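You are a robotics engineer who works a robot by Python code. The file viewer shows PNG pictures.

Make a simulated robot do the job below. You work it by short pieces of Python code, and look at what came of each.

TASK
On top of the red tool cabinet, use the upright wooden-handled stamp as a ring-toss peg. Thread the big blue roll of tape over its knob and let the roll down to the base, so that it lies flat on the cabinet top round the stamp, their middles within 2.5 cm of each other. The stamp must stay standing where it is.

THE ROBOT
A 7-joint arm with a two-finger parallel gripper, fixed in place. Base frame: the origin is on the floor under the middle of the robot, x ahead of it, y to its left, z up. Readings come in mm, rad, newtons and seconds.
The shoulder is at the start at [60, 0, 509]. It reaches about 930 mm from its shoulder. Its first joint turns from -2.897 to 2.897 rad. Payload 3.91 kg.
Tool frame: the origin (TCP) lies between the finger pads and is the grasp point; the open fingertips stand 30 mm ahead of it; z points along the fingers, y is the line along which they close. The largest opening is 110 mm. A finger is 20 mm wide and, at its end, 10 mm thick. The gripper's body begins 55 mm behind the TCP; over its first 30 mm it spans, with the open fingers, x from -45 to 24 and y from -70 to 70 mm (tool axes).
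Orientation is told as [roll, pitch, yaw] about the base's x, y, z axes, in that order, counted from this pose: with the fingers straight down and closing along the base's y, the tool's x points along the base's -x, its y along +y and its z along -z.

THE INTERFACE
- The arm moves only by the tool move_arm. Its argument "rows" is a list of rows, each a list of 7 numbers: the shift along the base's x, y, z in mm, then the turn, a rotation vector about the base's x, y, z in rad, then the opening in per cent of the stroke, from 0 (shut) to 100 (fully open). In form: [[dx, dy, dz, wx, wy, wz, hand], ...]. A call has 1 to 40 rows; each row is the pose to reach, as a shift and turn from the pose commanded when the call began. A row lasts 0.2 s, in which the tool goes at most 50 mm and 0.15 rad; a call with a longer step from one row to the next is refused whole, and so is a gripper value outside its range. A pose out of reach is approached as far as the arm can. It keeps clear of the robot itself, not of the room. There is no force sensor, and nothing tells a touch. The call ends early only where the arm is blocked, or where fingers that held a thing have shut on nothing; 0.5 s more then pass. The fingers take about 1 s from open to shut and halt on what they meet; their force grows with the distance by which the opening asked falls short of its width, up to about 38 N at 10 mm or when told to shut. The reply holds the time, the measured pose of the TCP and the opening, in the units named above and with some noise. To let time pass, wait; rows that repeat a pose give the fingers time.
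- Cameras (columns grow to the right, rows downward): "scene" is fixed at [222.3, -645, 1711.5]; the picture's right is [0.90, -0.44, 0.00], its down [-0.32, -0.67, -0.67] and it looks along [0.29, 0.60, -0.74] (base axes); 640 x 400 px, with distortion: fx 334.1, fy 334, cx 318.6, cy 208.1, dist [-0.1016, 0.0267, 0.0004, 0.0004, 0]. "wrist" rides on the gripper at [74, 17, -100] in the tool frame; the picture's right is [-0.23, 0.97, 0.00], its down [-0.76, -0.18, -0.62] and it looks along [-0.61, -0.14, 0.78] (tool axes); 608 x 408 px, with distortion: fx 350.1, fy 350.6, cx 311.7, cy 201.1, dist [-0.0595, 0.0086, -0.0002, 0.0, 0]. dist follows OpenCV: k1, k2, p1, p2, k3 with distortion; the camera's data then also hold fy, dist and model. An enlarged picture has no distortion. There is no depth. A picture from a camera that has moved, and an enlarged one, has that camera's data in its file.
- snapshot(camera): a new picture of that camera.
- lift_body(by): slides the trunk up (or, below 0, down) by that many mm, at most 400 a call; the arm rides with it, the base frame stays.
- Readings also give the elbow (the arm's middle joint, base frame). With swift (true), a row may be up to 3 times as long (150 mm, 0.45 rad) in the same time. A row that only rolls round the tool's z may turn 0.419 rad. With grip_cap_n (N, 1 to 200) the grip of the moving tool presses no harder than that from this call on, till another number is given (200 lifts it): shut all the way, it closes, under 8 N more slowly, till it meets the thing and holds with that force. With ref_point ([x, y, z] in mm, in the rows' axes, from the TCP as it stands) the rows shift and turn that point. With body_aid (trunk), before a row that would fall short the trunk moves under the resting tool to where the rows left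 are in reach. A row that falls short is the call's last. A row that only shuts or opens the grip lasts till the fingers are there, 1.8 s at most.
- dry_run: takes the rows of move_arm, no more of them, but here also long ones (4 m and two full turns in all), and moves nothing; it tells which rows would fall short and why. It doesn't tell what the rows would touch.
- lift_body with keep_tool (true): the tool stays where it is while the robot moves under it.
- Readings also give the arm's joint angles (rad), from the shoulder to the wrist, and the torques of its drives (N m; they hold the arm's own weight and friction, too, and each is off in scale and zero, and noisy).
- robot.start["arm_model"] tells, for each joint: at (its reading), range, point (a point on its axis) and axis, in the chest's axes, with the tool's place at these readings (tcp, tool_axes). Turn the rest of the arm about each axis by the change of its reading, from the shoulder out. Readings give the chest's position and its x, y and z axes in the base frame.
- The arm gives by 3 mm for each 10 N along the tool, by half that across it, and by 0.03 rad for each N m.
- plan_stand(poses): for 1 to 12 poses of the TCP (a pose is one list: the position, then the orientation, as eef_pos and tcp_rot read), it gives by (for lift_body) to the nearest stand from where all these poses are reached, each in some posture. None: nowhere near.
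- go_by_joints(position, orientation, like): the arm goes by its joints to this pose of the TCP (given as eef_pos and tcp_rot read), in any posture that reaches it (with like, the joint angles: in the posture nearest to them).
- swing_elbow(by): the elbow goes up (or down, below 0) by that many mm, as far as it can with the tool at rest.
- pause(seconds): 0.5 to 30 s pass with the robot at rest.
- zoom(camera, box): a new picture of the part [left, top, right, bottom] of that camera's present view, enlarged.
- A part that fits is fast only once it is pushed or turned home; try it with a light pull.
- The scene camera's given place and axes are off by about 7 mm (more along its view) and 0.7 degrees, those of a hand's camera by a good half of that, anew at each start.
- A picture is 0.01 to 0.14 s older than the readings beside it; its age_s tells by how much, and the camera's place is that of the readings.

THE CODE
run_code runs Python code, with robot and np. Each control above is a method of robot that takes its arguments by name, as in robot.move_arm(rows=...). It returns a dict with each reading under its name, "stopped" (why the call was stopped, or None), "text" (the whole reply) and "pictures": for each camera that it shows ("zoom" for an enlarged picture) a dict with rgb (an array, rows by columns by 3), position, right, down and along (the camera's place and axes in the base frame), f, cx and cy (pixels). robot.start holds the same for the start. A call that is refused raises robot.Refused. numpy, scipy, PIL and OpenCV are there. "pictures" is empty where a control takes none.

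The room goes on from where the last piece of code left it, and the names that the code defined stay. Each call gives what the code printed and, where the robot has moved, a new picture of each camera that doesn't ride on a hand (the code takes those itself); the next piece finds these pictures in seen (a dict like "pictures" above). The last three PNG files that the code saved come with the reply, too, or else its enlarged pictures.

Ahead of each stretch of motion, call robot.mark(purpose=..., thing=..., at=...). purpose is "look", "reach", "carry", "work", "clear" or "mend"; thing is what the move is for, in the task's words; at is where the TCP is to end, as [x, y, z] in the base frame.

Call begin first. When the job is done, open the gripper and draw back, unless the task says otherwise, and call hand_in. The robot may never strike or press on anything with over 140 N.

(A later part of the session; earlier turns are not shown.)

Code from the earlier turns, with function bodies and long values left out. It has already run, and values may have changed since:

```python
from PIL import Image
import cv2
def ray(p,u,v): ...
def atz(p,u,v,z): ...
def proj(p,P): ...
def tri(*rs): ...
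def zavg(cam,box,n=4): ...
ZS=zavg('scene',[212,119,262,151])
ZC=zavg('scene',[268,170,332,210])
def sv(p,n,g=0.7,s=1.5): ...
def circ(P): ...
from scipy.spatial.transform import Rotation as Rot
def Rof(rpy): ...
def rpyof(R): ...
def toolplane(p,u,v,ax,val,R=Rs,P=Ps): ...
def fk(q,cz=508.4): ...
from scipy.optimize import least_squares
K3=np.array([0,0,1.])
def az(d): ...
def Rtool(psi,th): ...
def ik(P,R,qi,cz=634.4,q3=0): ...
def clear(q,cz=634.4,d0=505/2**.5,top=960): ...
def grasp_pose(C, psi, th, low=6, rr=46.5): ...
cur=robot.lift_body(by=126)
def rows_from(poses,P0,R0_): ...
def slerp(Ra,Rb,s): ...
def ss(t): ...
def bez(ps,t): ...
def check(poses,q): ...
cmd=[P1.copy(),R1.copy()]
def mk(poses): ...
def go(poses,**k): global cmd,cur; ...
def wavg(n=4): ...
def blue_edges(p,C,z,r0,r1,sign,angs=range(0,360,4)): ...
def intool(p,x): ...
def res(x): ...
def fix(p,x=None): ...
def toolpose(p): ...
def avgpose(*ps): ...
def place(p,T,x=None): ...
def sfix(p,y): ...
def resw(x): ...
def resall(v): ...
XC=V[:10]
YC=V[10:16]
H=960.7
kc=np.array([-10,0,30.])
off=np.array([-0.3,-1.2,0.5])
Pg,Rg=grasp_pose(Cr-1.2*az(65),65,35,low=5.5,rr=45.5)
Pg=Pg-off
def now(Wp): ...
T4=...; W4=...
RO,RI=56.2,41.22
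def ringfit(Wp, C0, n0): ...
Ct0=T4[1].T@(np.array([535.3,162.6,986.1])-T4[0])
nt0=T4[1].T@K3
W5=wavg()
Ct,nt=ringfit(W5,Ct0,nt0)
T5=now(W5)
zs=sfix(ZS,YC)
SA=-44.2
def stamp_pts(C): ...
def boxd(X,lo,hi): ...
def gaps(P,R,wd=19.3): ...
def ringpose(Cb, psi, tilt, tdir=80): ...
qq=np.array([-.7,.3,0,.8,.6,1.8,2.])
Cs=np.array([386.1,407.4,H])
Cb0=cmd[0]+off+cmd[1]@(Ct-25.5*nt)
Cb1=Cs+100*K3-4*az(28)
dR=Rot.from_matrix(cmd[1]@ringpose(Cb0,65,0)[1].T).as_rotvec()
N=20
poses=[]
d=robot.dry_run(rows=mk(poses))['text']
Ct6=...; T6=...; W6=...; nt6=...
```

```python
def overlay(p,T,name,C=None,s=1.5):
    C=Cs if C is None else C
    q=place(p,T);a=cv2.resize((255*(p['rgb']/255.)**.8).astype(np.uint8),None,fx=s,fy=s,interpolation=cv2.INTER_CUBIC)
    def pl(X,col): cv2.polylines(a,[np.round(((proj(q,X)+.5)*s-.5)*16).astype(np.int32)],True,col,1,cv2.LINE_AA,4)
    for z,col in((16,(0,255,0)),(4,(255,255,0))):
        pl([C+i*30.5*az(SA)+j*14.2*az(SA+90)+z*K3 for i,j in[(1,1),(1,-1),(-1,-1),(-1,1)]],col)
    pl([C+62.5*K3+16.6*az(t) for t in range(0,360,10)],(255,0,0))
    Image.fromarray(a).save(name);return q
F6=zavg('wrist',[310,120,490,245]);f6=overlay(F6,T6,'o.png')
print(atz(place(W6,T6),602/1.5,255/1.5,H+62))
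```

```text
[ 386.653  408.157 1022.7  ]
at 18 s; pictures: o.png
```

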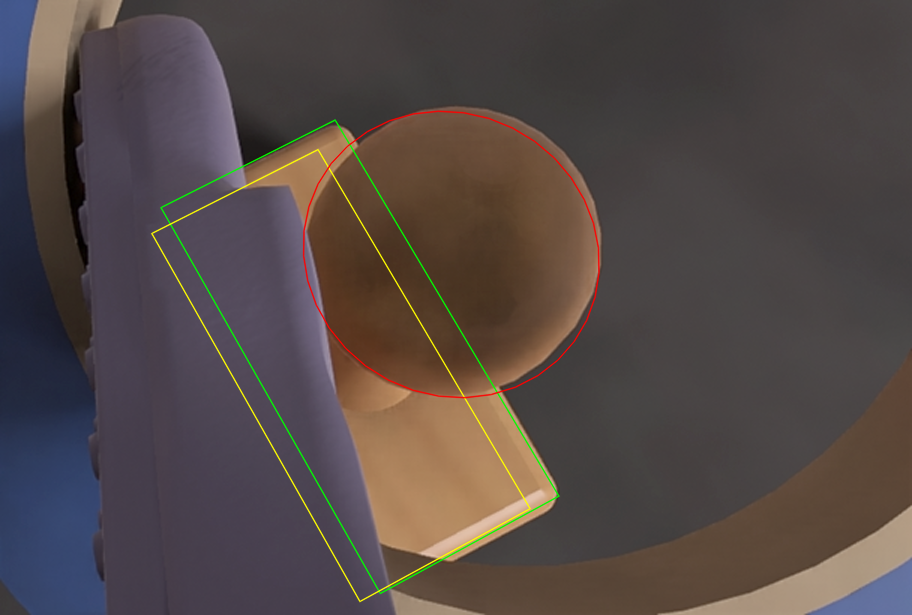

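```python
Cs=np.array([386.4,407.5,H]);off=np.array([-0.5,-1.7,0.4]);Ct=Ct6
nt=(nt6+nt0)/2;nt/=np.linalg.norm(nt)
N=12;poses=[]
for i in range(1,N+1):
    t=i/N;s=.4*t+.6*ss(t);h=100-74*s
    C=Cs+h*K3-(4*az(28))*(1-ss((s-.6)/.4))-1.5*az(46)*ss((s-.6)/.4)
    P,R=ringpose(C,118,19*(1-s**1.15),75);poses.append((P,R,0));print(round(h),gaps(P,R))
check(poses,np.array(cur['joint angles']))
d=robot.dry_run(rows=mk(poses))['text'];print(d)
if 'every row' in d:
    robot.mark(purpose='carry',thing='big blue roll of tape',at=poses[-1][0].tolist())
    go(poses)
    W7=wavg();T7=now(W7);overlay(W7,T7,'w.png')
    F7=zavg('wrist',[300,25,570,260]);f7=overlay(F7,T7,'o.png')
    Ct7,nt7=ringfit(W7,Ct,nt);print(Ct7,nt7,T7[0]+T7[1]@(Ct7-25.5*nt7),T7[1]@nt7)
```

```text
97 [28.2 29.8 97.2]
92 [26.  26.3 94.3]
86 [23.9 22.4 90.7]
79 [21.9 19.2 86.3]
71 [19.5 15.6 81.2]
63 [17.8 14.1 75.6]
55 [16.7 13.6 69.6]
47 [16.6 13.4 63.7]
40 [17.4 11.9 58. ]
34 [15.6  8.1 52.7]
29 [11.7  6.  48.4]
26 [ 8.6  5.  45.4]
[ 346.  367. 1080.] [-0.58  0.24  0.    0.75  0.84  1.73  1.92] 0.0 (169, 194, 698) tipz 1050.0 x+y 745.0
[ 346.  367. 1075.] [-0.59  0.24  0.    0.75  0.83  1.74  1.92] 0.0 (167, 193, 698) tipz 1046.0 x+y 745.0
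[ 346.  368. 1070.] [-0.59  0.25  0.    0.75  0.81  1.75  1.93] 0.0 (165, 191, 698) tipz 1041.0 x+y 746.0
[ 346.  369. 1065.] [-0.6   0.26  0.    0.75  0.79  1.77  1.94] 0.0 (162, 187, 698) tipz 1035.0 x+y 746.0
[ 346.  370. 1059.] [-0.61  0.27  0.    0.74  0.77  1.79  1.96] 0.0 (158, 183, 699) tipz 1029.0 x+y 747.0
[ 347.  371. 1052.] [-0.62  0.28  0.    0.72  0.75  1.81  1.97] 0.0 (153, 178, 700) tipz 1022.0 x+y 748.0
[ 347.  372. 1046.] [-0.63  0.3   0.    0.71  0.73  1.84  1.99] 0.0 (148, 172, 702) tipz 1016.0 x+y 748.0
[ 348.  373. 1040.] [-0.64  0.32  0.    0.69  0.71  1.86  2.01] 0.0 (143, 165, 704) tipz 1010.0 x+y 750.0
[ 349.  374. 1035.] [-0.65  0.34  0.    0.66  0.69  1.89  2.03] 0.0 (137, 158, 706) tipz 1004.0 x+y 751.0
[ 350.  376. 1030.] [-0.66  0.36  0.    0.64  0.68  1.91  2.04] 0.0 (131, 151, 707) tipz 999.0 x+y 753.0
[ 351.  377. 1026.] [-0.66  0.37  0.    0.62  0.67  1.93  2.06] 0.0 (127, 146, 709) tipz 996.0 x+y 754.0
[ 351.  377. 1023.] [-0.67  0.38  0.    0.61  0.66  1.95  2.07] 0.0 (123, 142, 710) tipz 993.0 x+y 755.0
every row is in reach
time_s: 20.7
eef_pos: [351.6, 374.5, 1022.5]
tcp_rot: [-0.011, 0.619, -1.088]
width: 19.2
joint angles: [-0.518, 0.375, 0.298, 0.621, 0.517, 1.918, 2.11]
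joint torques: [-0.24, -13.87, 0.58, -7.23, 0.64, -0.45, -0.05]
elbow: [203.9, 93.7, 970.6]
joints allow a turn about the tool's z of: [0.873, -5.236]
trunk travel left (down, up): [-190.0, 0.0]
chest position: [0.3, 1.2, 633.4]
chest axes: [[1.0, 0.0, -0.0016], [0.0, 1.0, -0.0027], [0.0016, 0.0027, 1.0]] None
err [ 0.82  -2.652 -0.611] [-0.001  0.003  0.   ]
fit 40 62 0.025441473824745486
[ 2.455 45.59  15.245] [ 0.582 -0.01  -0.813] [385.762 406.163 986.07 ] [-0.002  0.001  1.   ]
at 21 s; pictures: scene, w.png, o.png
```

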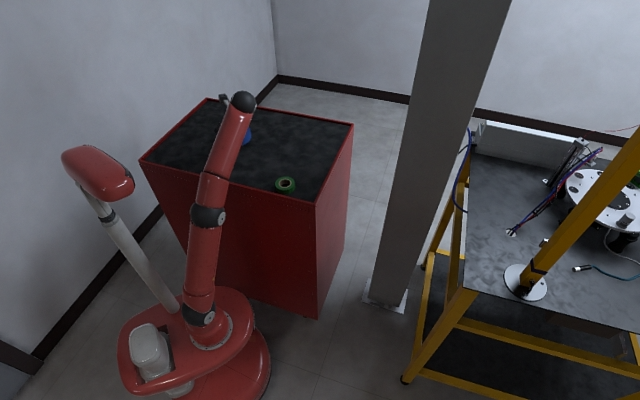

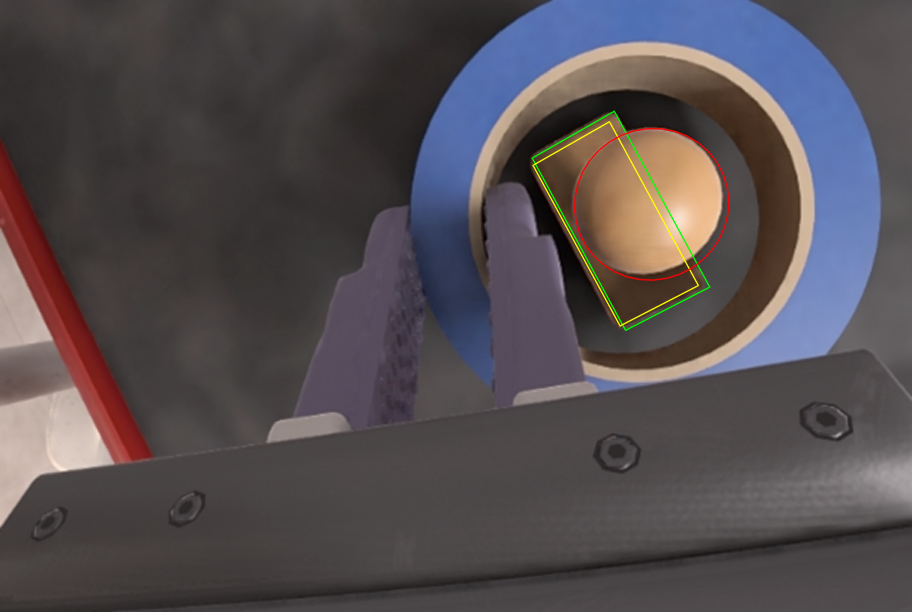

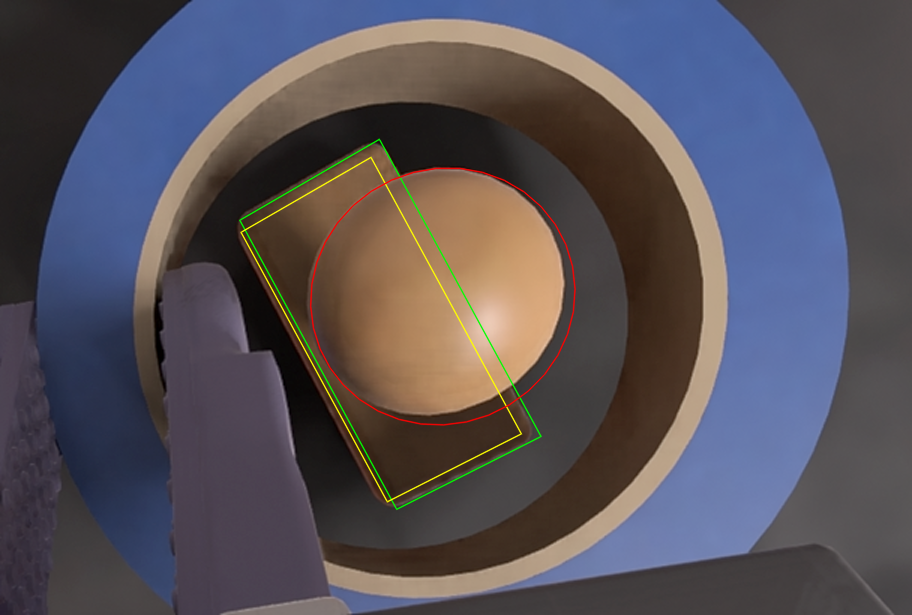

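```python
k=atz(f7,436/1.5,291/1.5,H+61.5);b=np.mean([atz(f7,u/1.5,v/1.5,H+13) for u,v in[(235,222),(378,141),(535,432),(389,510)]],0);print(k,b,toolpose(W7)[0],toolpose(W4)[0],toolpose(W5)[0])
off=T7[0]-cmd[0];Cs=np.array([*((k+b)/2)[:2],H])
Pf,Rf=ringpose(Cs-1.3*az(46),118,0);Pf[2]=cmd[0][2]-26.8;print(Pf-cmd[0])
poses=[(cmd[0]+(Pf-cmd[0])*np.array([min(1,s*3),min(1,s*3),s]),Rf,0) for s in(.1,.27,.47,.66,.82,.94,1)]
for P,R,_ in poses: print(gaps(P,R))
print([gaps(Pf,Rf,wd) for wd in(24,26,28,30)])
robot.mark(purpose='carry',thing='big blue roll of tape',at=Pf.tolist())
go(poses)
W8=wavg();T8=now(W8)
F8=zavg('wrist',[300,25,570,260]);f8=overlay(F8,T8,'o.png')
G8=zavg('scene',[205,105,275,160]);sv(G8,'g.png',0.6,1.5)
Ct8,nt8=ringfit(W8,Ct,nt);print(Ct8,nt8,T8[0]+T8[1]@(Ct8-25.5*nt8),T8[1]@nt8)
```

```text
[ 385.893  408.296 1022.2  ] [386.035 407.505 973.7  ] [ 350.008  375.737 1022.787] [489.608 171.284 998.356] [489.389 172.25  996.072]
[ -0.647   0.767 -26.8  ]
[ 5.4  4.1 43.1]
[ 3.   4.5 39.1]
[ 3.2  5.2 34.7]
[ 3.2  5.6 30.5]
[ 3.2  7.  27. ]
[ 3.2  6.7 24.5]
[ 3.2  6.8 23.3]
[array([ 3.2,  4.5, 23.3]), array([ 3.2,  3.6, 23.3]), array([ 3.2,  2.7, 23.3]), array([ 3.2,  2. , 23.3])]
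time_s: 22.4
eef_pos: [350.7, 376.4, 997.6]
tcp_rot: [-0.009, 0.617, -1.087]
width: 19.2
joint angles: [-0.482, 0.293, 0.293, 0.841, 0.529, 1.806, 2.021]
joint torques: [0.12, -12.15, 0.45, -8.26, 0.72, -0.17, 0.04]
elbow: [183.6, 75.8, 982.6]
joints allow a turn about the tool's z of: [1.047, -5.236]
trunk travel left (down, up): [-190.0, 0.0]
chest position: [0.2, 1.2, 633.4]
chest axes: [[1.0, 0.0, -0.0015], [0.0, 1.0, -0.0026], [0.0015, 0.0026, 1.0]] None
err [ 0.567 -1.518  1.289] [-0.002  0.001  0.   ]
fit 39 54 0.02734100093962155
[ 2.475 45.541 15.178] [ 0.582 -0.012 -0.813] [385.384 407.291 960.245] [-0.005 -0.     1.   ]
at 22 s; pictures: scene, o.png, g.png
```

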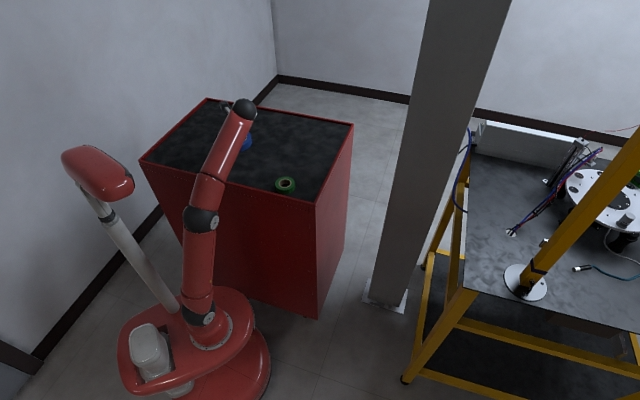

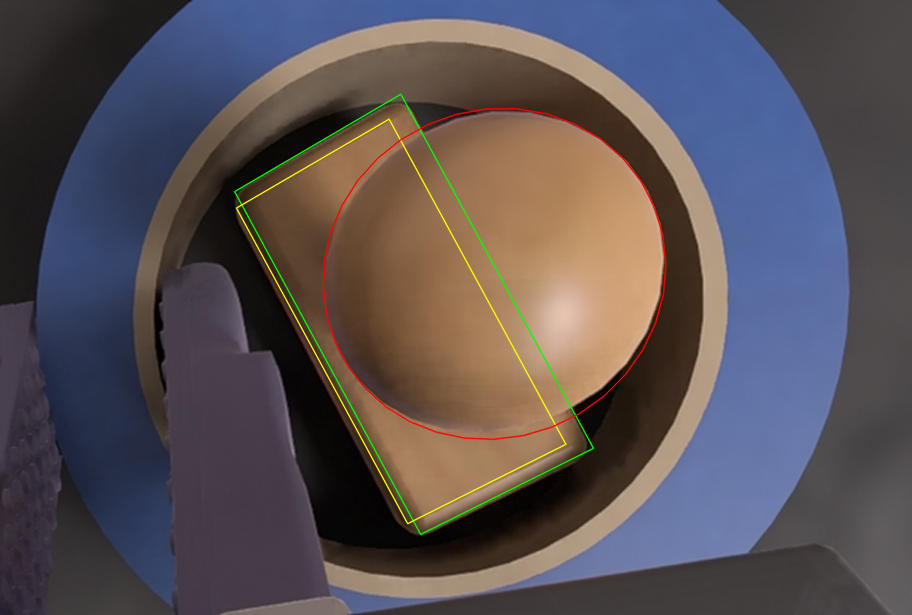

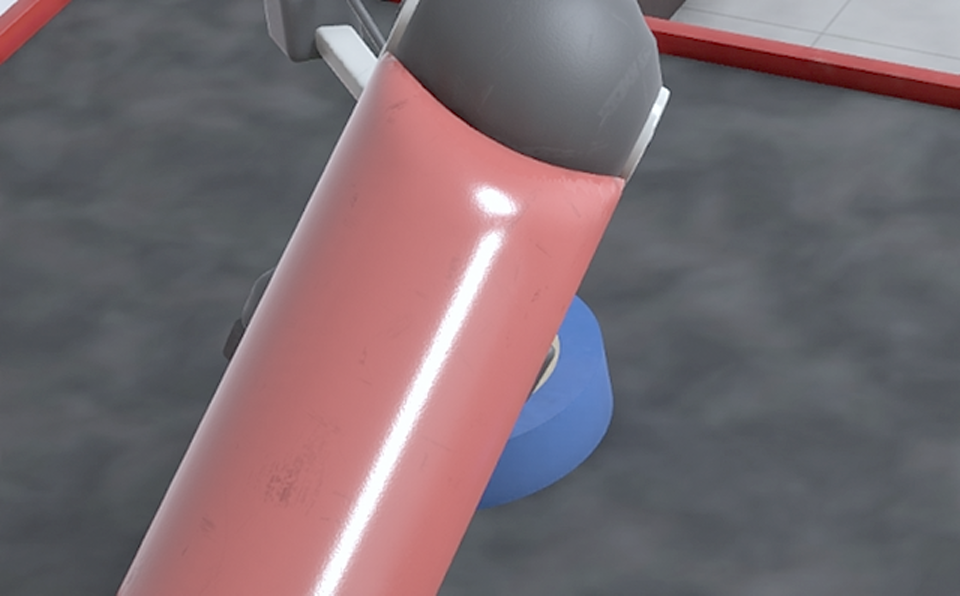

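```python
robot.mark(purpose='clear',thing='big blue roll of tape',at=Pf.tolist())
go([(Pf,Rf,24)])
W9=wavg();T9=now(W9);sv(W9,'w.png',0.8,1.5)
Ct9,nt9=ringfit(W9,Ct,nt);print(Ct9,nt9,T9[0]+T9[1]@(Ct9-25.5*nt9),T9[1]@nt9)
c0=Pf+Rf@kc;bk=-az(118);N=16;poses=[]
for i in range(1,N+1):
    t=i/N;s=.2*t+.8*ss(t)
    c=bez([c0,c0+25*bk+52*K3,c0+45*bk+95*K3,c0+165*bk+95*K3-35*az(28)],s)
    R=slerp(Rf,Rtool(95,50),ss((s-.16)/.7));h=24+76*ss((s-.65)/.35)
    poses.append((c-R@kc,R,h));print((c-c0).round(),round(h),gaps(c-R@kc,R,h*1.1)[1:])
check(poses,np.array(cur['joint angles']))
print(robot.dry_run(rows=mk(poses))['text'])
```

```text
time_s: 23.0
eef_pos: [349.6, 377.3, 997.0]
tcp_rot: [-0.012, 0.619, -1.088]
width: 26.7
joint angles: [-0.482, 0.293, 0.293, 0.843, 0.529, 1.805, 2.023]
joint torques: [-0.21, -12.49, 0.36, -7.67, 0.62, -0.25, -0.01]
elbow: [183.6, 75.8, 982.6]
joints allow a turn about the tool's z of: [1.047, -5.236]
trunk travel left (down, up): [-190.0, 0.0]
chest position: [0.2, 1.1, 633.4]
chest axes: [[1.0, 0.0, -0.0014], [0.0, 1.0, -0.0026], [0.0014, 0.0026, 1.0]] None
err [-0.533 -0.618  0.689] [-0.001  0.004  0.001]
fit 42 49 0.0202927293790367
[ 2.29  45.544 14.451] [ 0.587 -0.015 -0.81 ] [385.161 407.287 960.485] [-0.01   0.004  1.   ]
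[ 1. -1.  3.] 24 [ 4.5 26.9]
[ 2. -4.  9.] 24 [ 4.3 33.2]
[ 4. -7. 17.] 24 [ 3.7 41.7]
[  6. -12.  26.] 24 [ 6.9 52.2]
[  9. -17.  37.] 24 [ 8.5 64.9]
[ 11. -24.  47.] 24 [11.2 80.1]
[ 15. -33.  57.] 24 [20.8 97. ]
[ 18. -43.  67.] 24 [ 35.7 115.2]
[ 22. -56.  75.] 24 [ 53.  134.3]
[ 26. -72.  82.] 25 [ 71.9 153.7]
[ 30. -89.  88.] 40 [ 91.3 172.8]
[  35. -107.   91.] 62 [111.3 191.1]
[  39. -125.   93.] 82 [131.3 208. ]
[  42. -141.   95.] 94 [148.9 222.9]
[  45. -154.   95.] 99 [162.2 234.6]
[  47. -162.   95.] 100 [169.9 241.5]
[ 351.  377. 1000.] [-0.67  0.3   0.    0.81  0.63  1.84  1.98] 0.0 (131, 170, 691) tipz 969.0 x+y 772.0
[ 352.  374. 1005.] [-0.66  0.32 -0.    0.77  0.64  1.87  2.  ] 0.0 (131, 165, 695) tipz 975.0 x+y 771.0
[ 354.  371. 1013.] [-0.65  0.34 -0.    0.72  0.65  1.9   2.01] 0.0 (130, 158, 701) tipz 983.0 x+y 769.0
[ 356.  366. 1023.] [-0.64  0.36 -0.    0.64  0.67  1.95  2.04] 0.0 (128, 148, 708) tipz 992.0 x+y 767.0
[ 359.  360. 1033.] [-0.62  0.38 -0.    0.57  0.69  1.98  2.07] 0.0 (127, 142, 712) tipz 1002.0 x+y 764.0
[ 361.  352. 1043.] [-0.6   0.37 -0.    0.57  0.71  1.97  2.1 ] 0.0 (134, 147, 713) tipz 1013.0 x+y 760.0
[ 364.  342. 1053.] [-0.56  0.33 -0.    0.62  0.73  1.93  2.12] 0.0 (148, 163, 709) tipz 1023.0 x+y 755.0
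[ 367.  330. 1062.] [-0.52  0.27 -0.    0.7   0.75  1.87  2.14] 0.0 (165, 185, 703) tipz 1033.0 x+y 747.0
[ 370.  316. 1070.] [-0.47  0.21 -0.    0.78  0.78  1.81  2.15] 0.0 (181, 208, 695) tipz 1041.0 x+y 738.0
[ 374.  299. 1076.] [-0.42  0.16 -0.    0.85  0.81  1.77  2.15] 0.0 (195, 228, 687) tipz 1048.0 x+y 727.0
[ 378.  281. 1081.] [-0.37  0.12 -0.    0.9   0.84  1.75  2.14] 0.0 (205, 242, 682) tipz 1054.0 x+y 722.0
[ 382.  263. 1084.] [-0.31  0.11 -0.    0.91  0.86  1.77  2.13] 0.0 (212, 250, 680) tipz 1057.0 x+y 721.0
[ 386.  245. 1086.] [-0.26  0.11 -0.    0.91  0.89  1.8   2.11] 0.0 (217, 252, 681) tipz 1060.0 x+y 719.0
[ 389.  228. 1088.] [-0.21  0.11 -0.    0.9   0.91  1.84  2.09] 0.0 (220, 253, 681) tipz 1061.0 x+y 713.0
[ 392.  215. 1088.] [-0.17  0.11 -0.    0.9   0.92  1.87  2.07] 0.0 (223, 254, 682) tipz 1061.0 x+y 706.0
[ 394.  207. 1088.] [-0.15  0.11 -0.    0.89  0.93  1.88  2.06] 0.0 (224, 255, 682) tipz 1061.0 x+y 700.0
every row is in reach
at 23 s; pictures: scene, w.png
```

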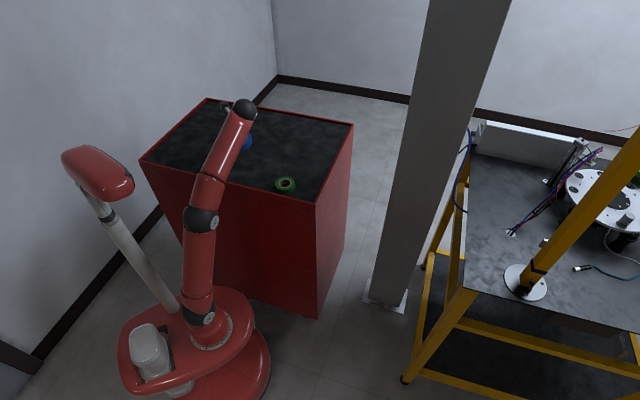

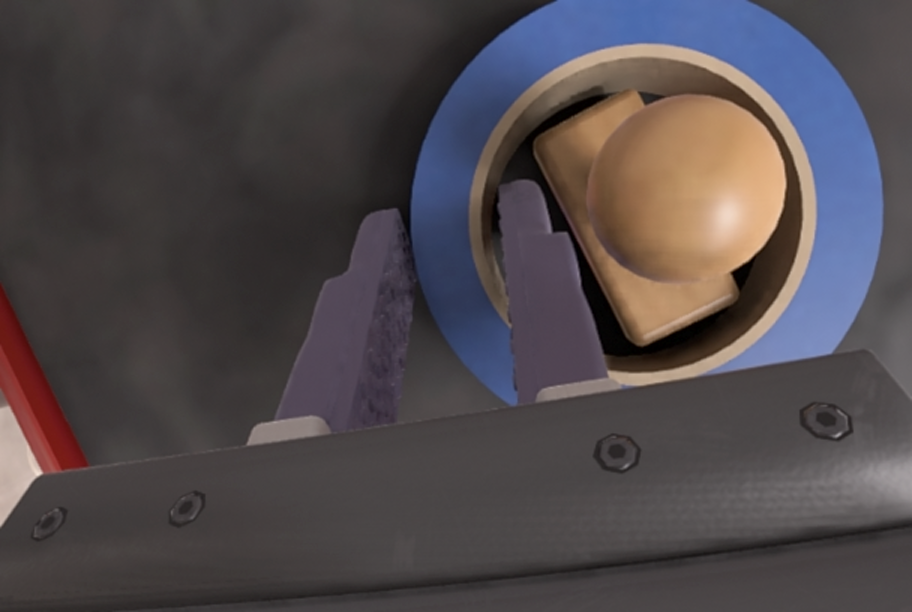

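```python
N=15;poses=[]
for i in range(1,N+1):
    t=i/N;s=.2*t+.8*ss(t)
    c=bez([c0,c0+28*bk+52*K3,c0+45*bk+90*K3,c0+175*bk+75*K3-10*az(28)],s)
    R=slerp(Rf,Rtool(98,50),ss((s-.16)/.7));h=24+76*ss((s-.65)/.35)
    poses.append((c-R@kc,R,h))
g=[gaps(P,R,h*1.1)[1:].min() for P,R,h in poses];print(np.array(g))
d=robot.dry_run(rows=mk(poses))['text'];print(d)
if 'every row' in d and min(g)>3:
    robot.mark(purpose='clear',thing='big blue roll of tape',at=poses[-1][0].tolist())
    go(poses)
    ZS3=zavg('scene',[212,119,262,151]);ZC3=zavg('scene',[268,170,332,210])
    Image.fromarray(np.vstack([np.hstack([ZS['rgb'],ZS3['rgb']]),np.hstack([ZC['rgb'],ZC3['rgb']])])).save('cmp.png')
    G9=zavg('scene',[205,115,269,160]);sv(G9,'g.png',0.7,1.5);g9=sfix(G9,YC)
    a=blue_edges(g9,Cs,986.2,38.5,44.5,1);print(circ([atz(g9,u,v,986.2) for u,v,_ in a]),len(a),Cs)
```

```text
[  4.7   4.5   4.7   8.8   9.2  14.5  26.1  42.2  60.8  80.6 102.2 125.2
 145.8 161.1 168.7]
every row is in reach
time_s: 26.5
eef_pos: [420.5, 209.4, 1069.5]
tcp_rot: [0.0, 0.869, -1.43]
width: 108.3
joint angles: [-0.024, 0.187, 0.155, 0.857, 0.901, 1.888, 2.0]
joint torques: [-0.08, -9.53, -0.28, -7.33, 0.78, -0.23, 0.04]
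elbow: [165.3, 7.6, 995.0]
joints allow a turn about the tool's z of: [1.047, -5.061]
trunk travel left (down, up): [-190.0, 0.0]
chest position: [0.2, 0.6, 633.5]
chest axes: [[1.0, 0.0, -0.0015], [0.0, 1.0, -0.0015], [0.0015, 0.0015, 1.0]] None
err [-0.769 -0.984  1.488] [-0.004 -0.001  0.001]
(array([385.487, 406.919]), np.float64(41.180298591519204), np.float64(0.1302829916584462)) 80 [385.964 407.901 960.7  ]
at 26 s; pictures: scene, cmp.png, g.png
```

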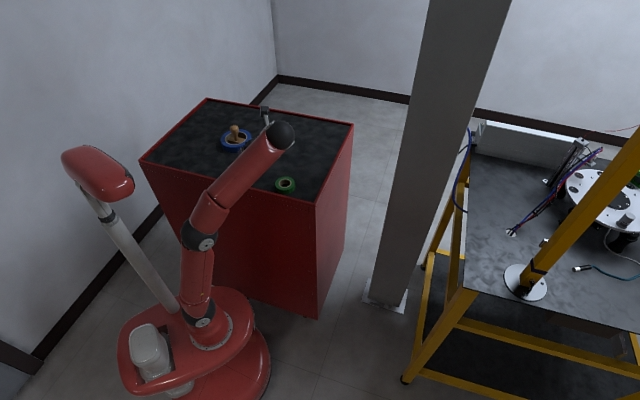

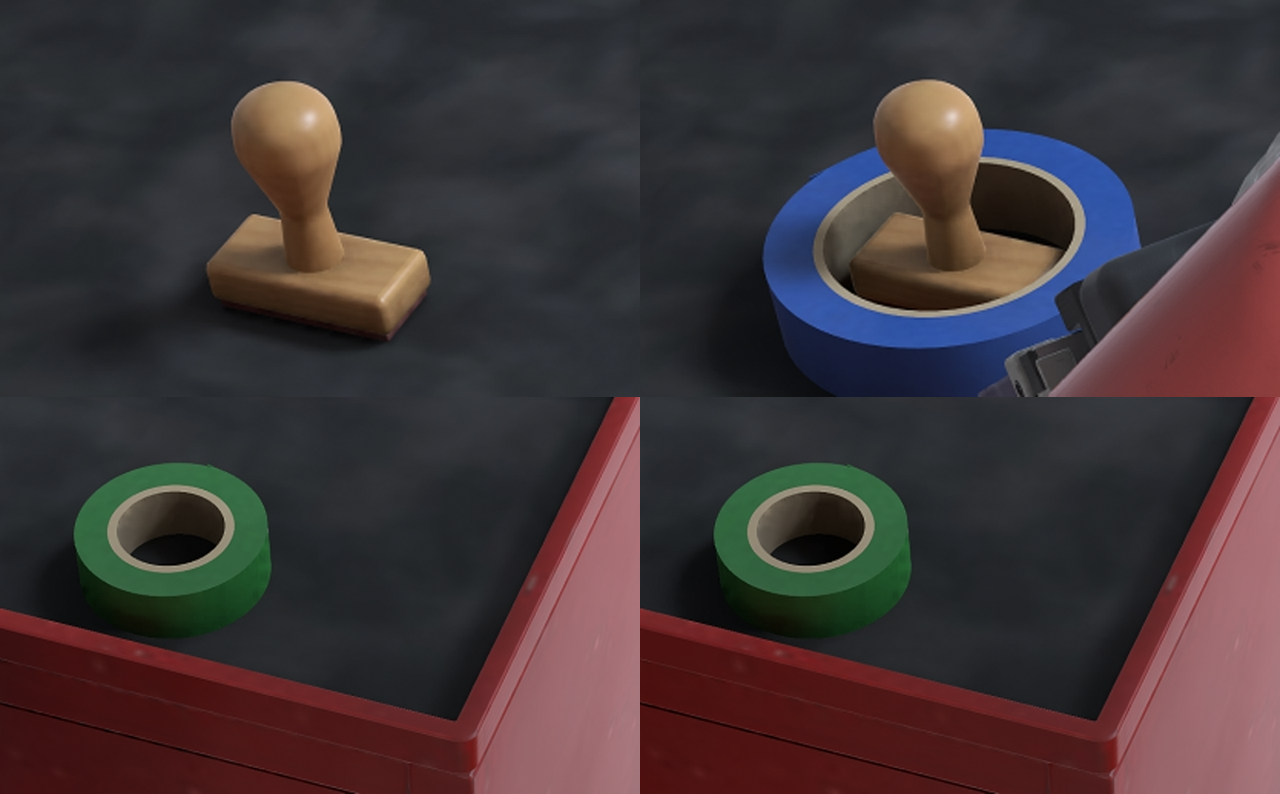

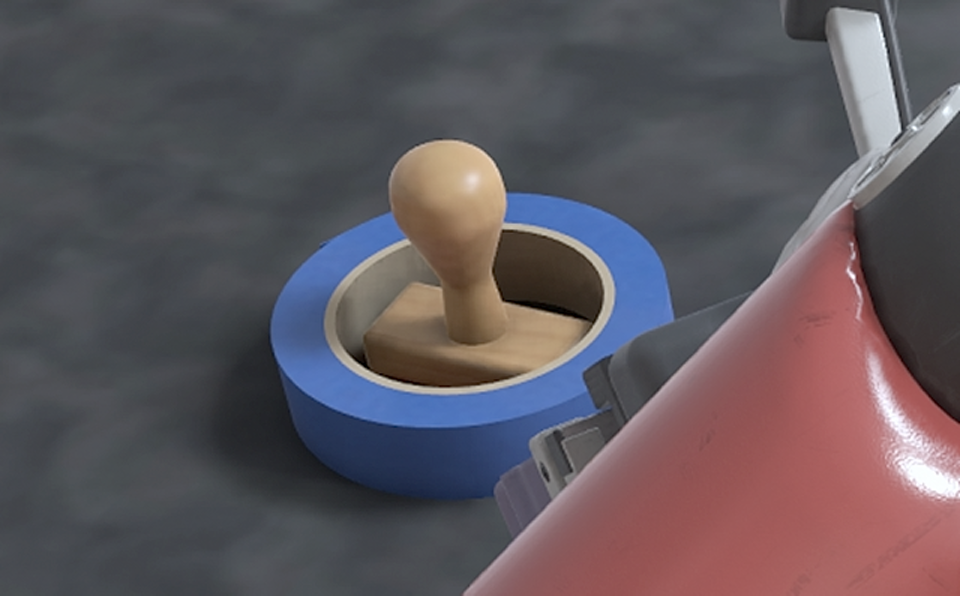

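Request:
hand_in()

```text
Handed in.
```

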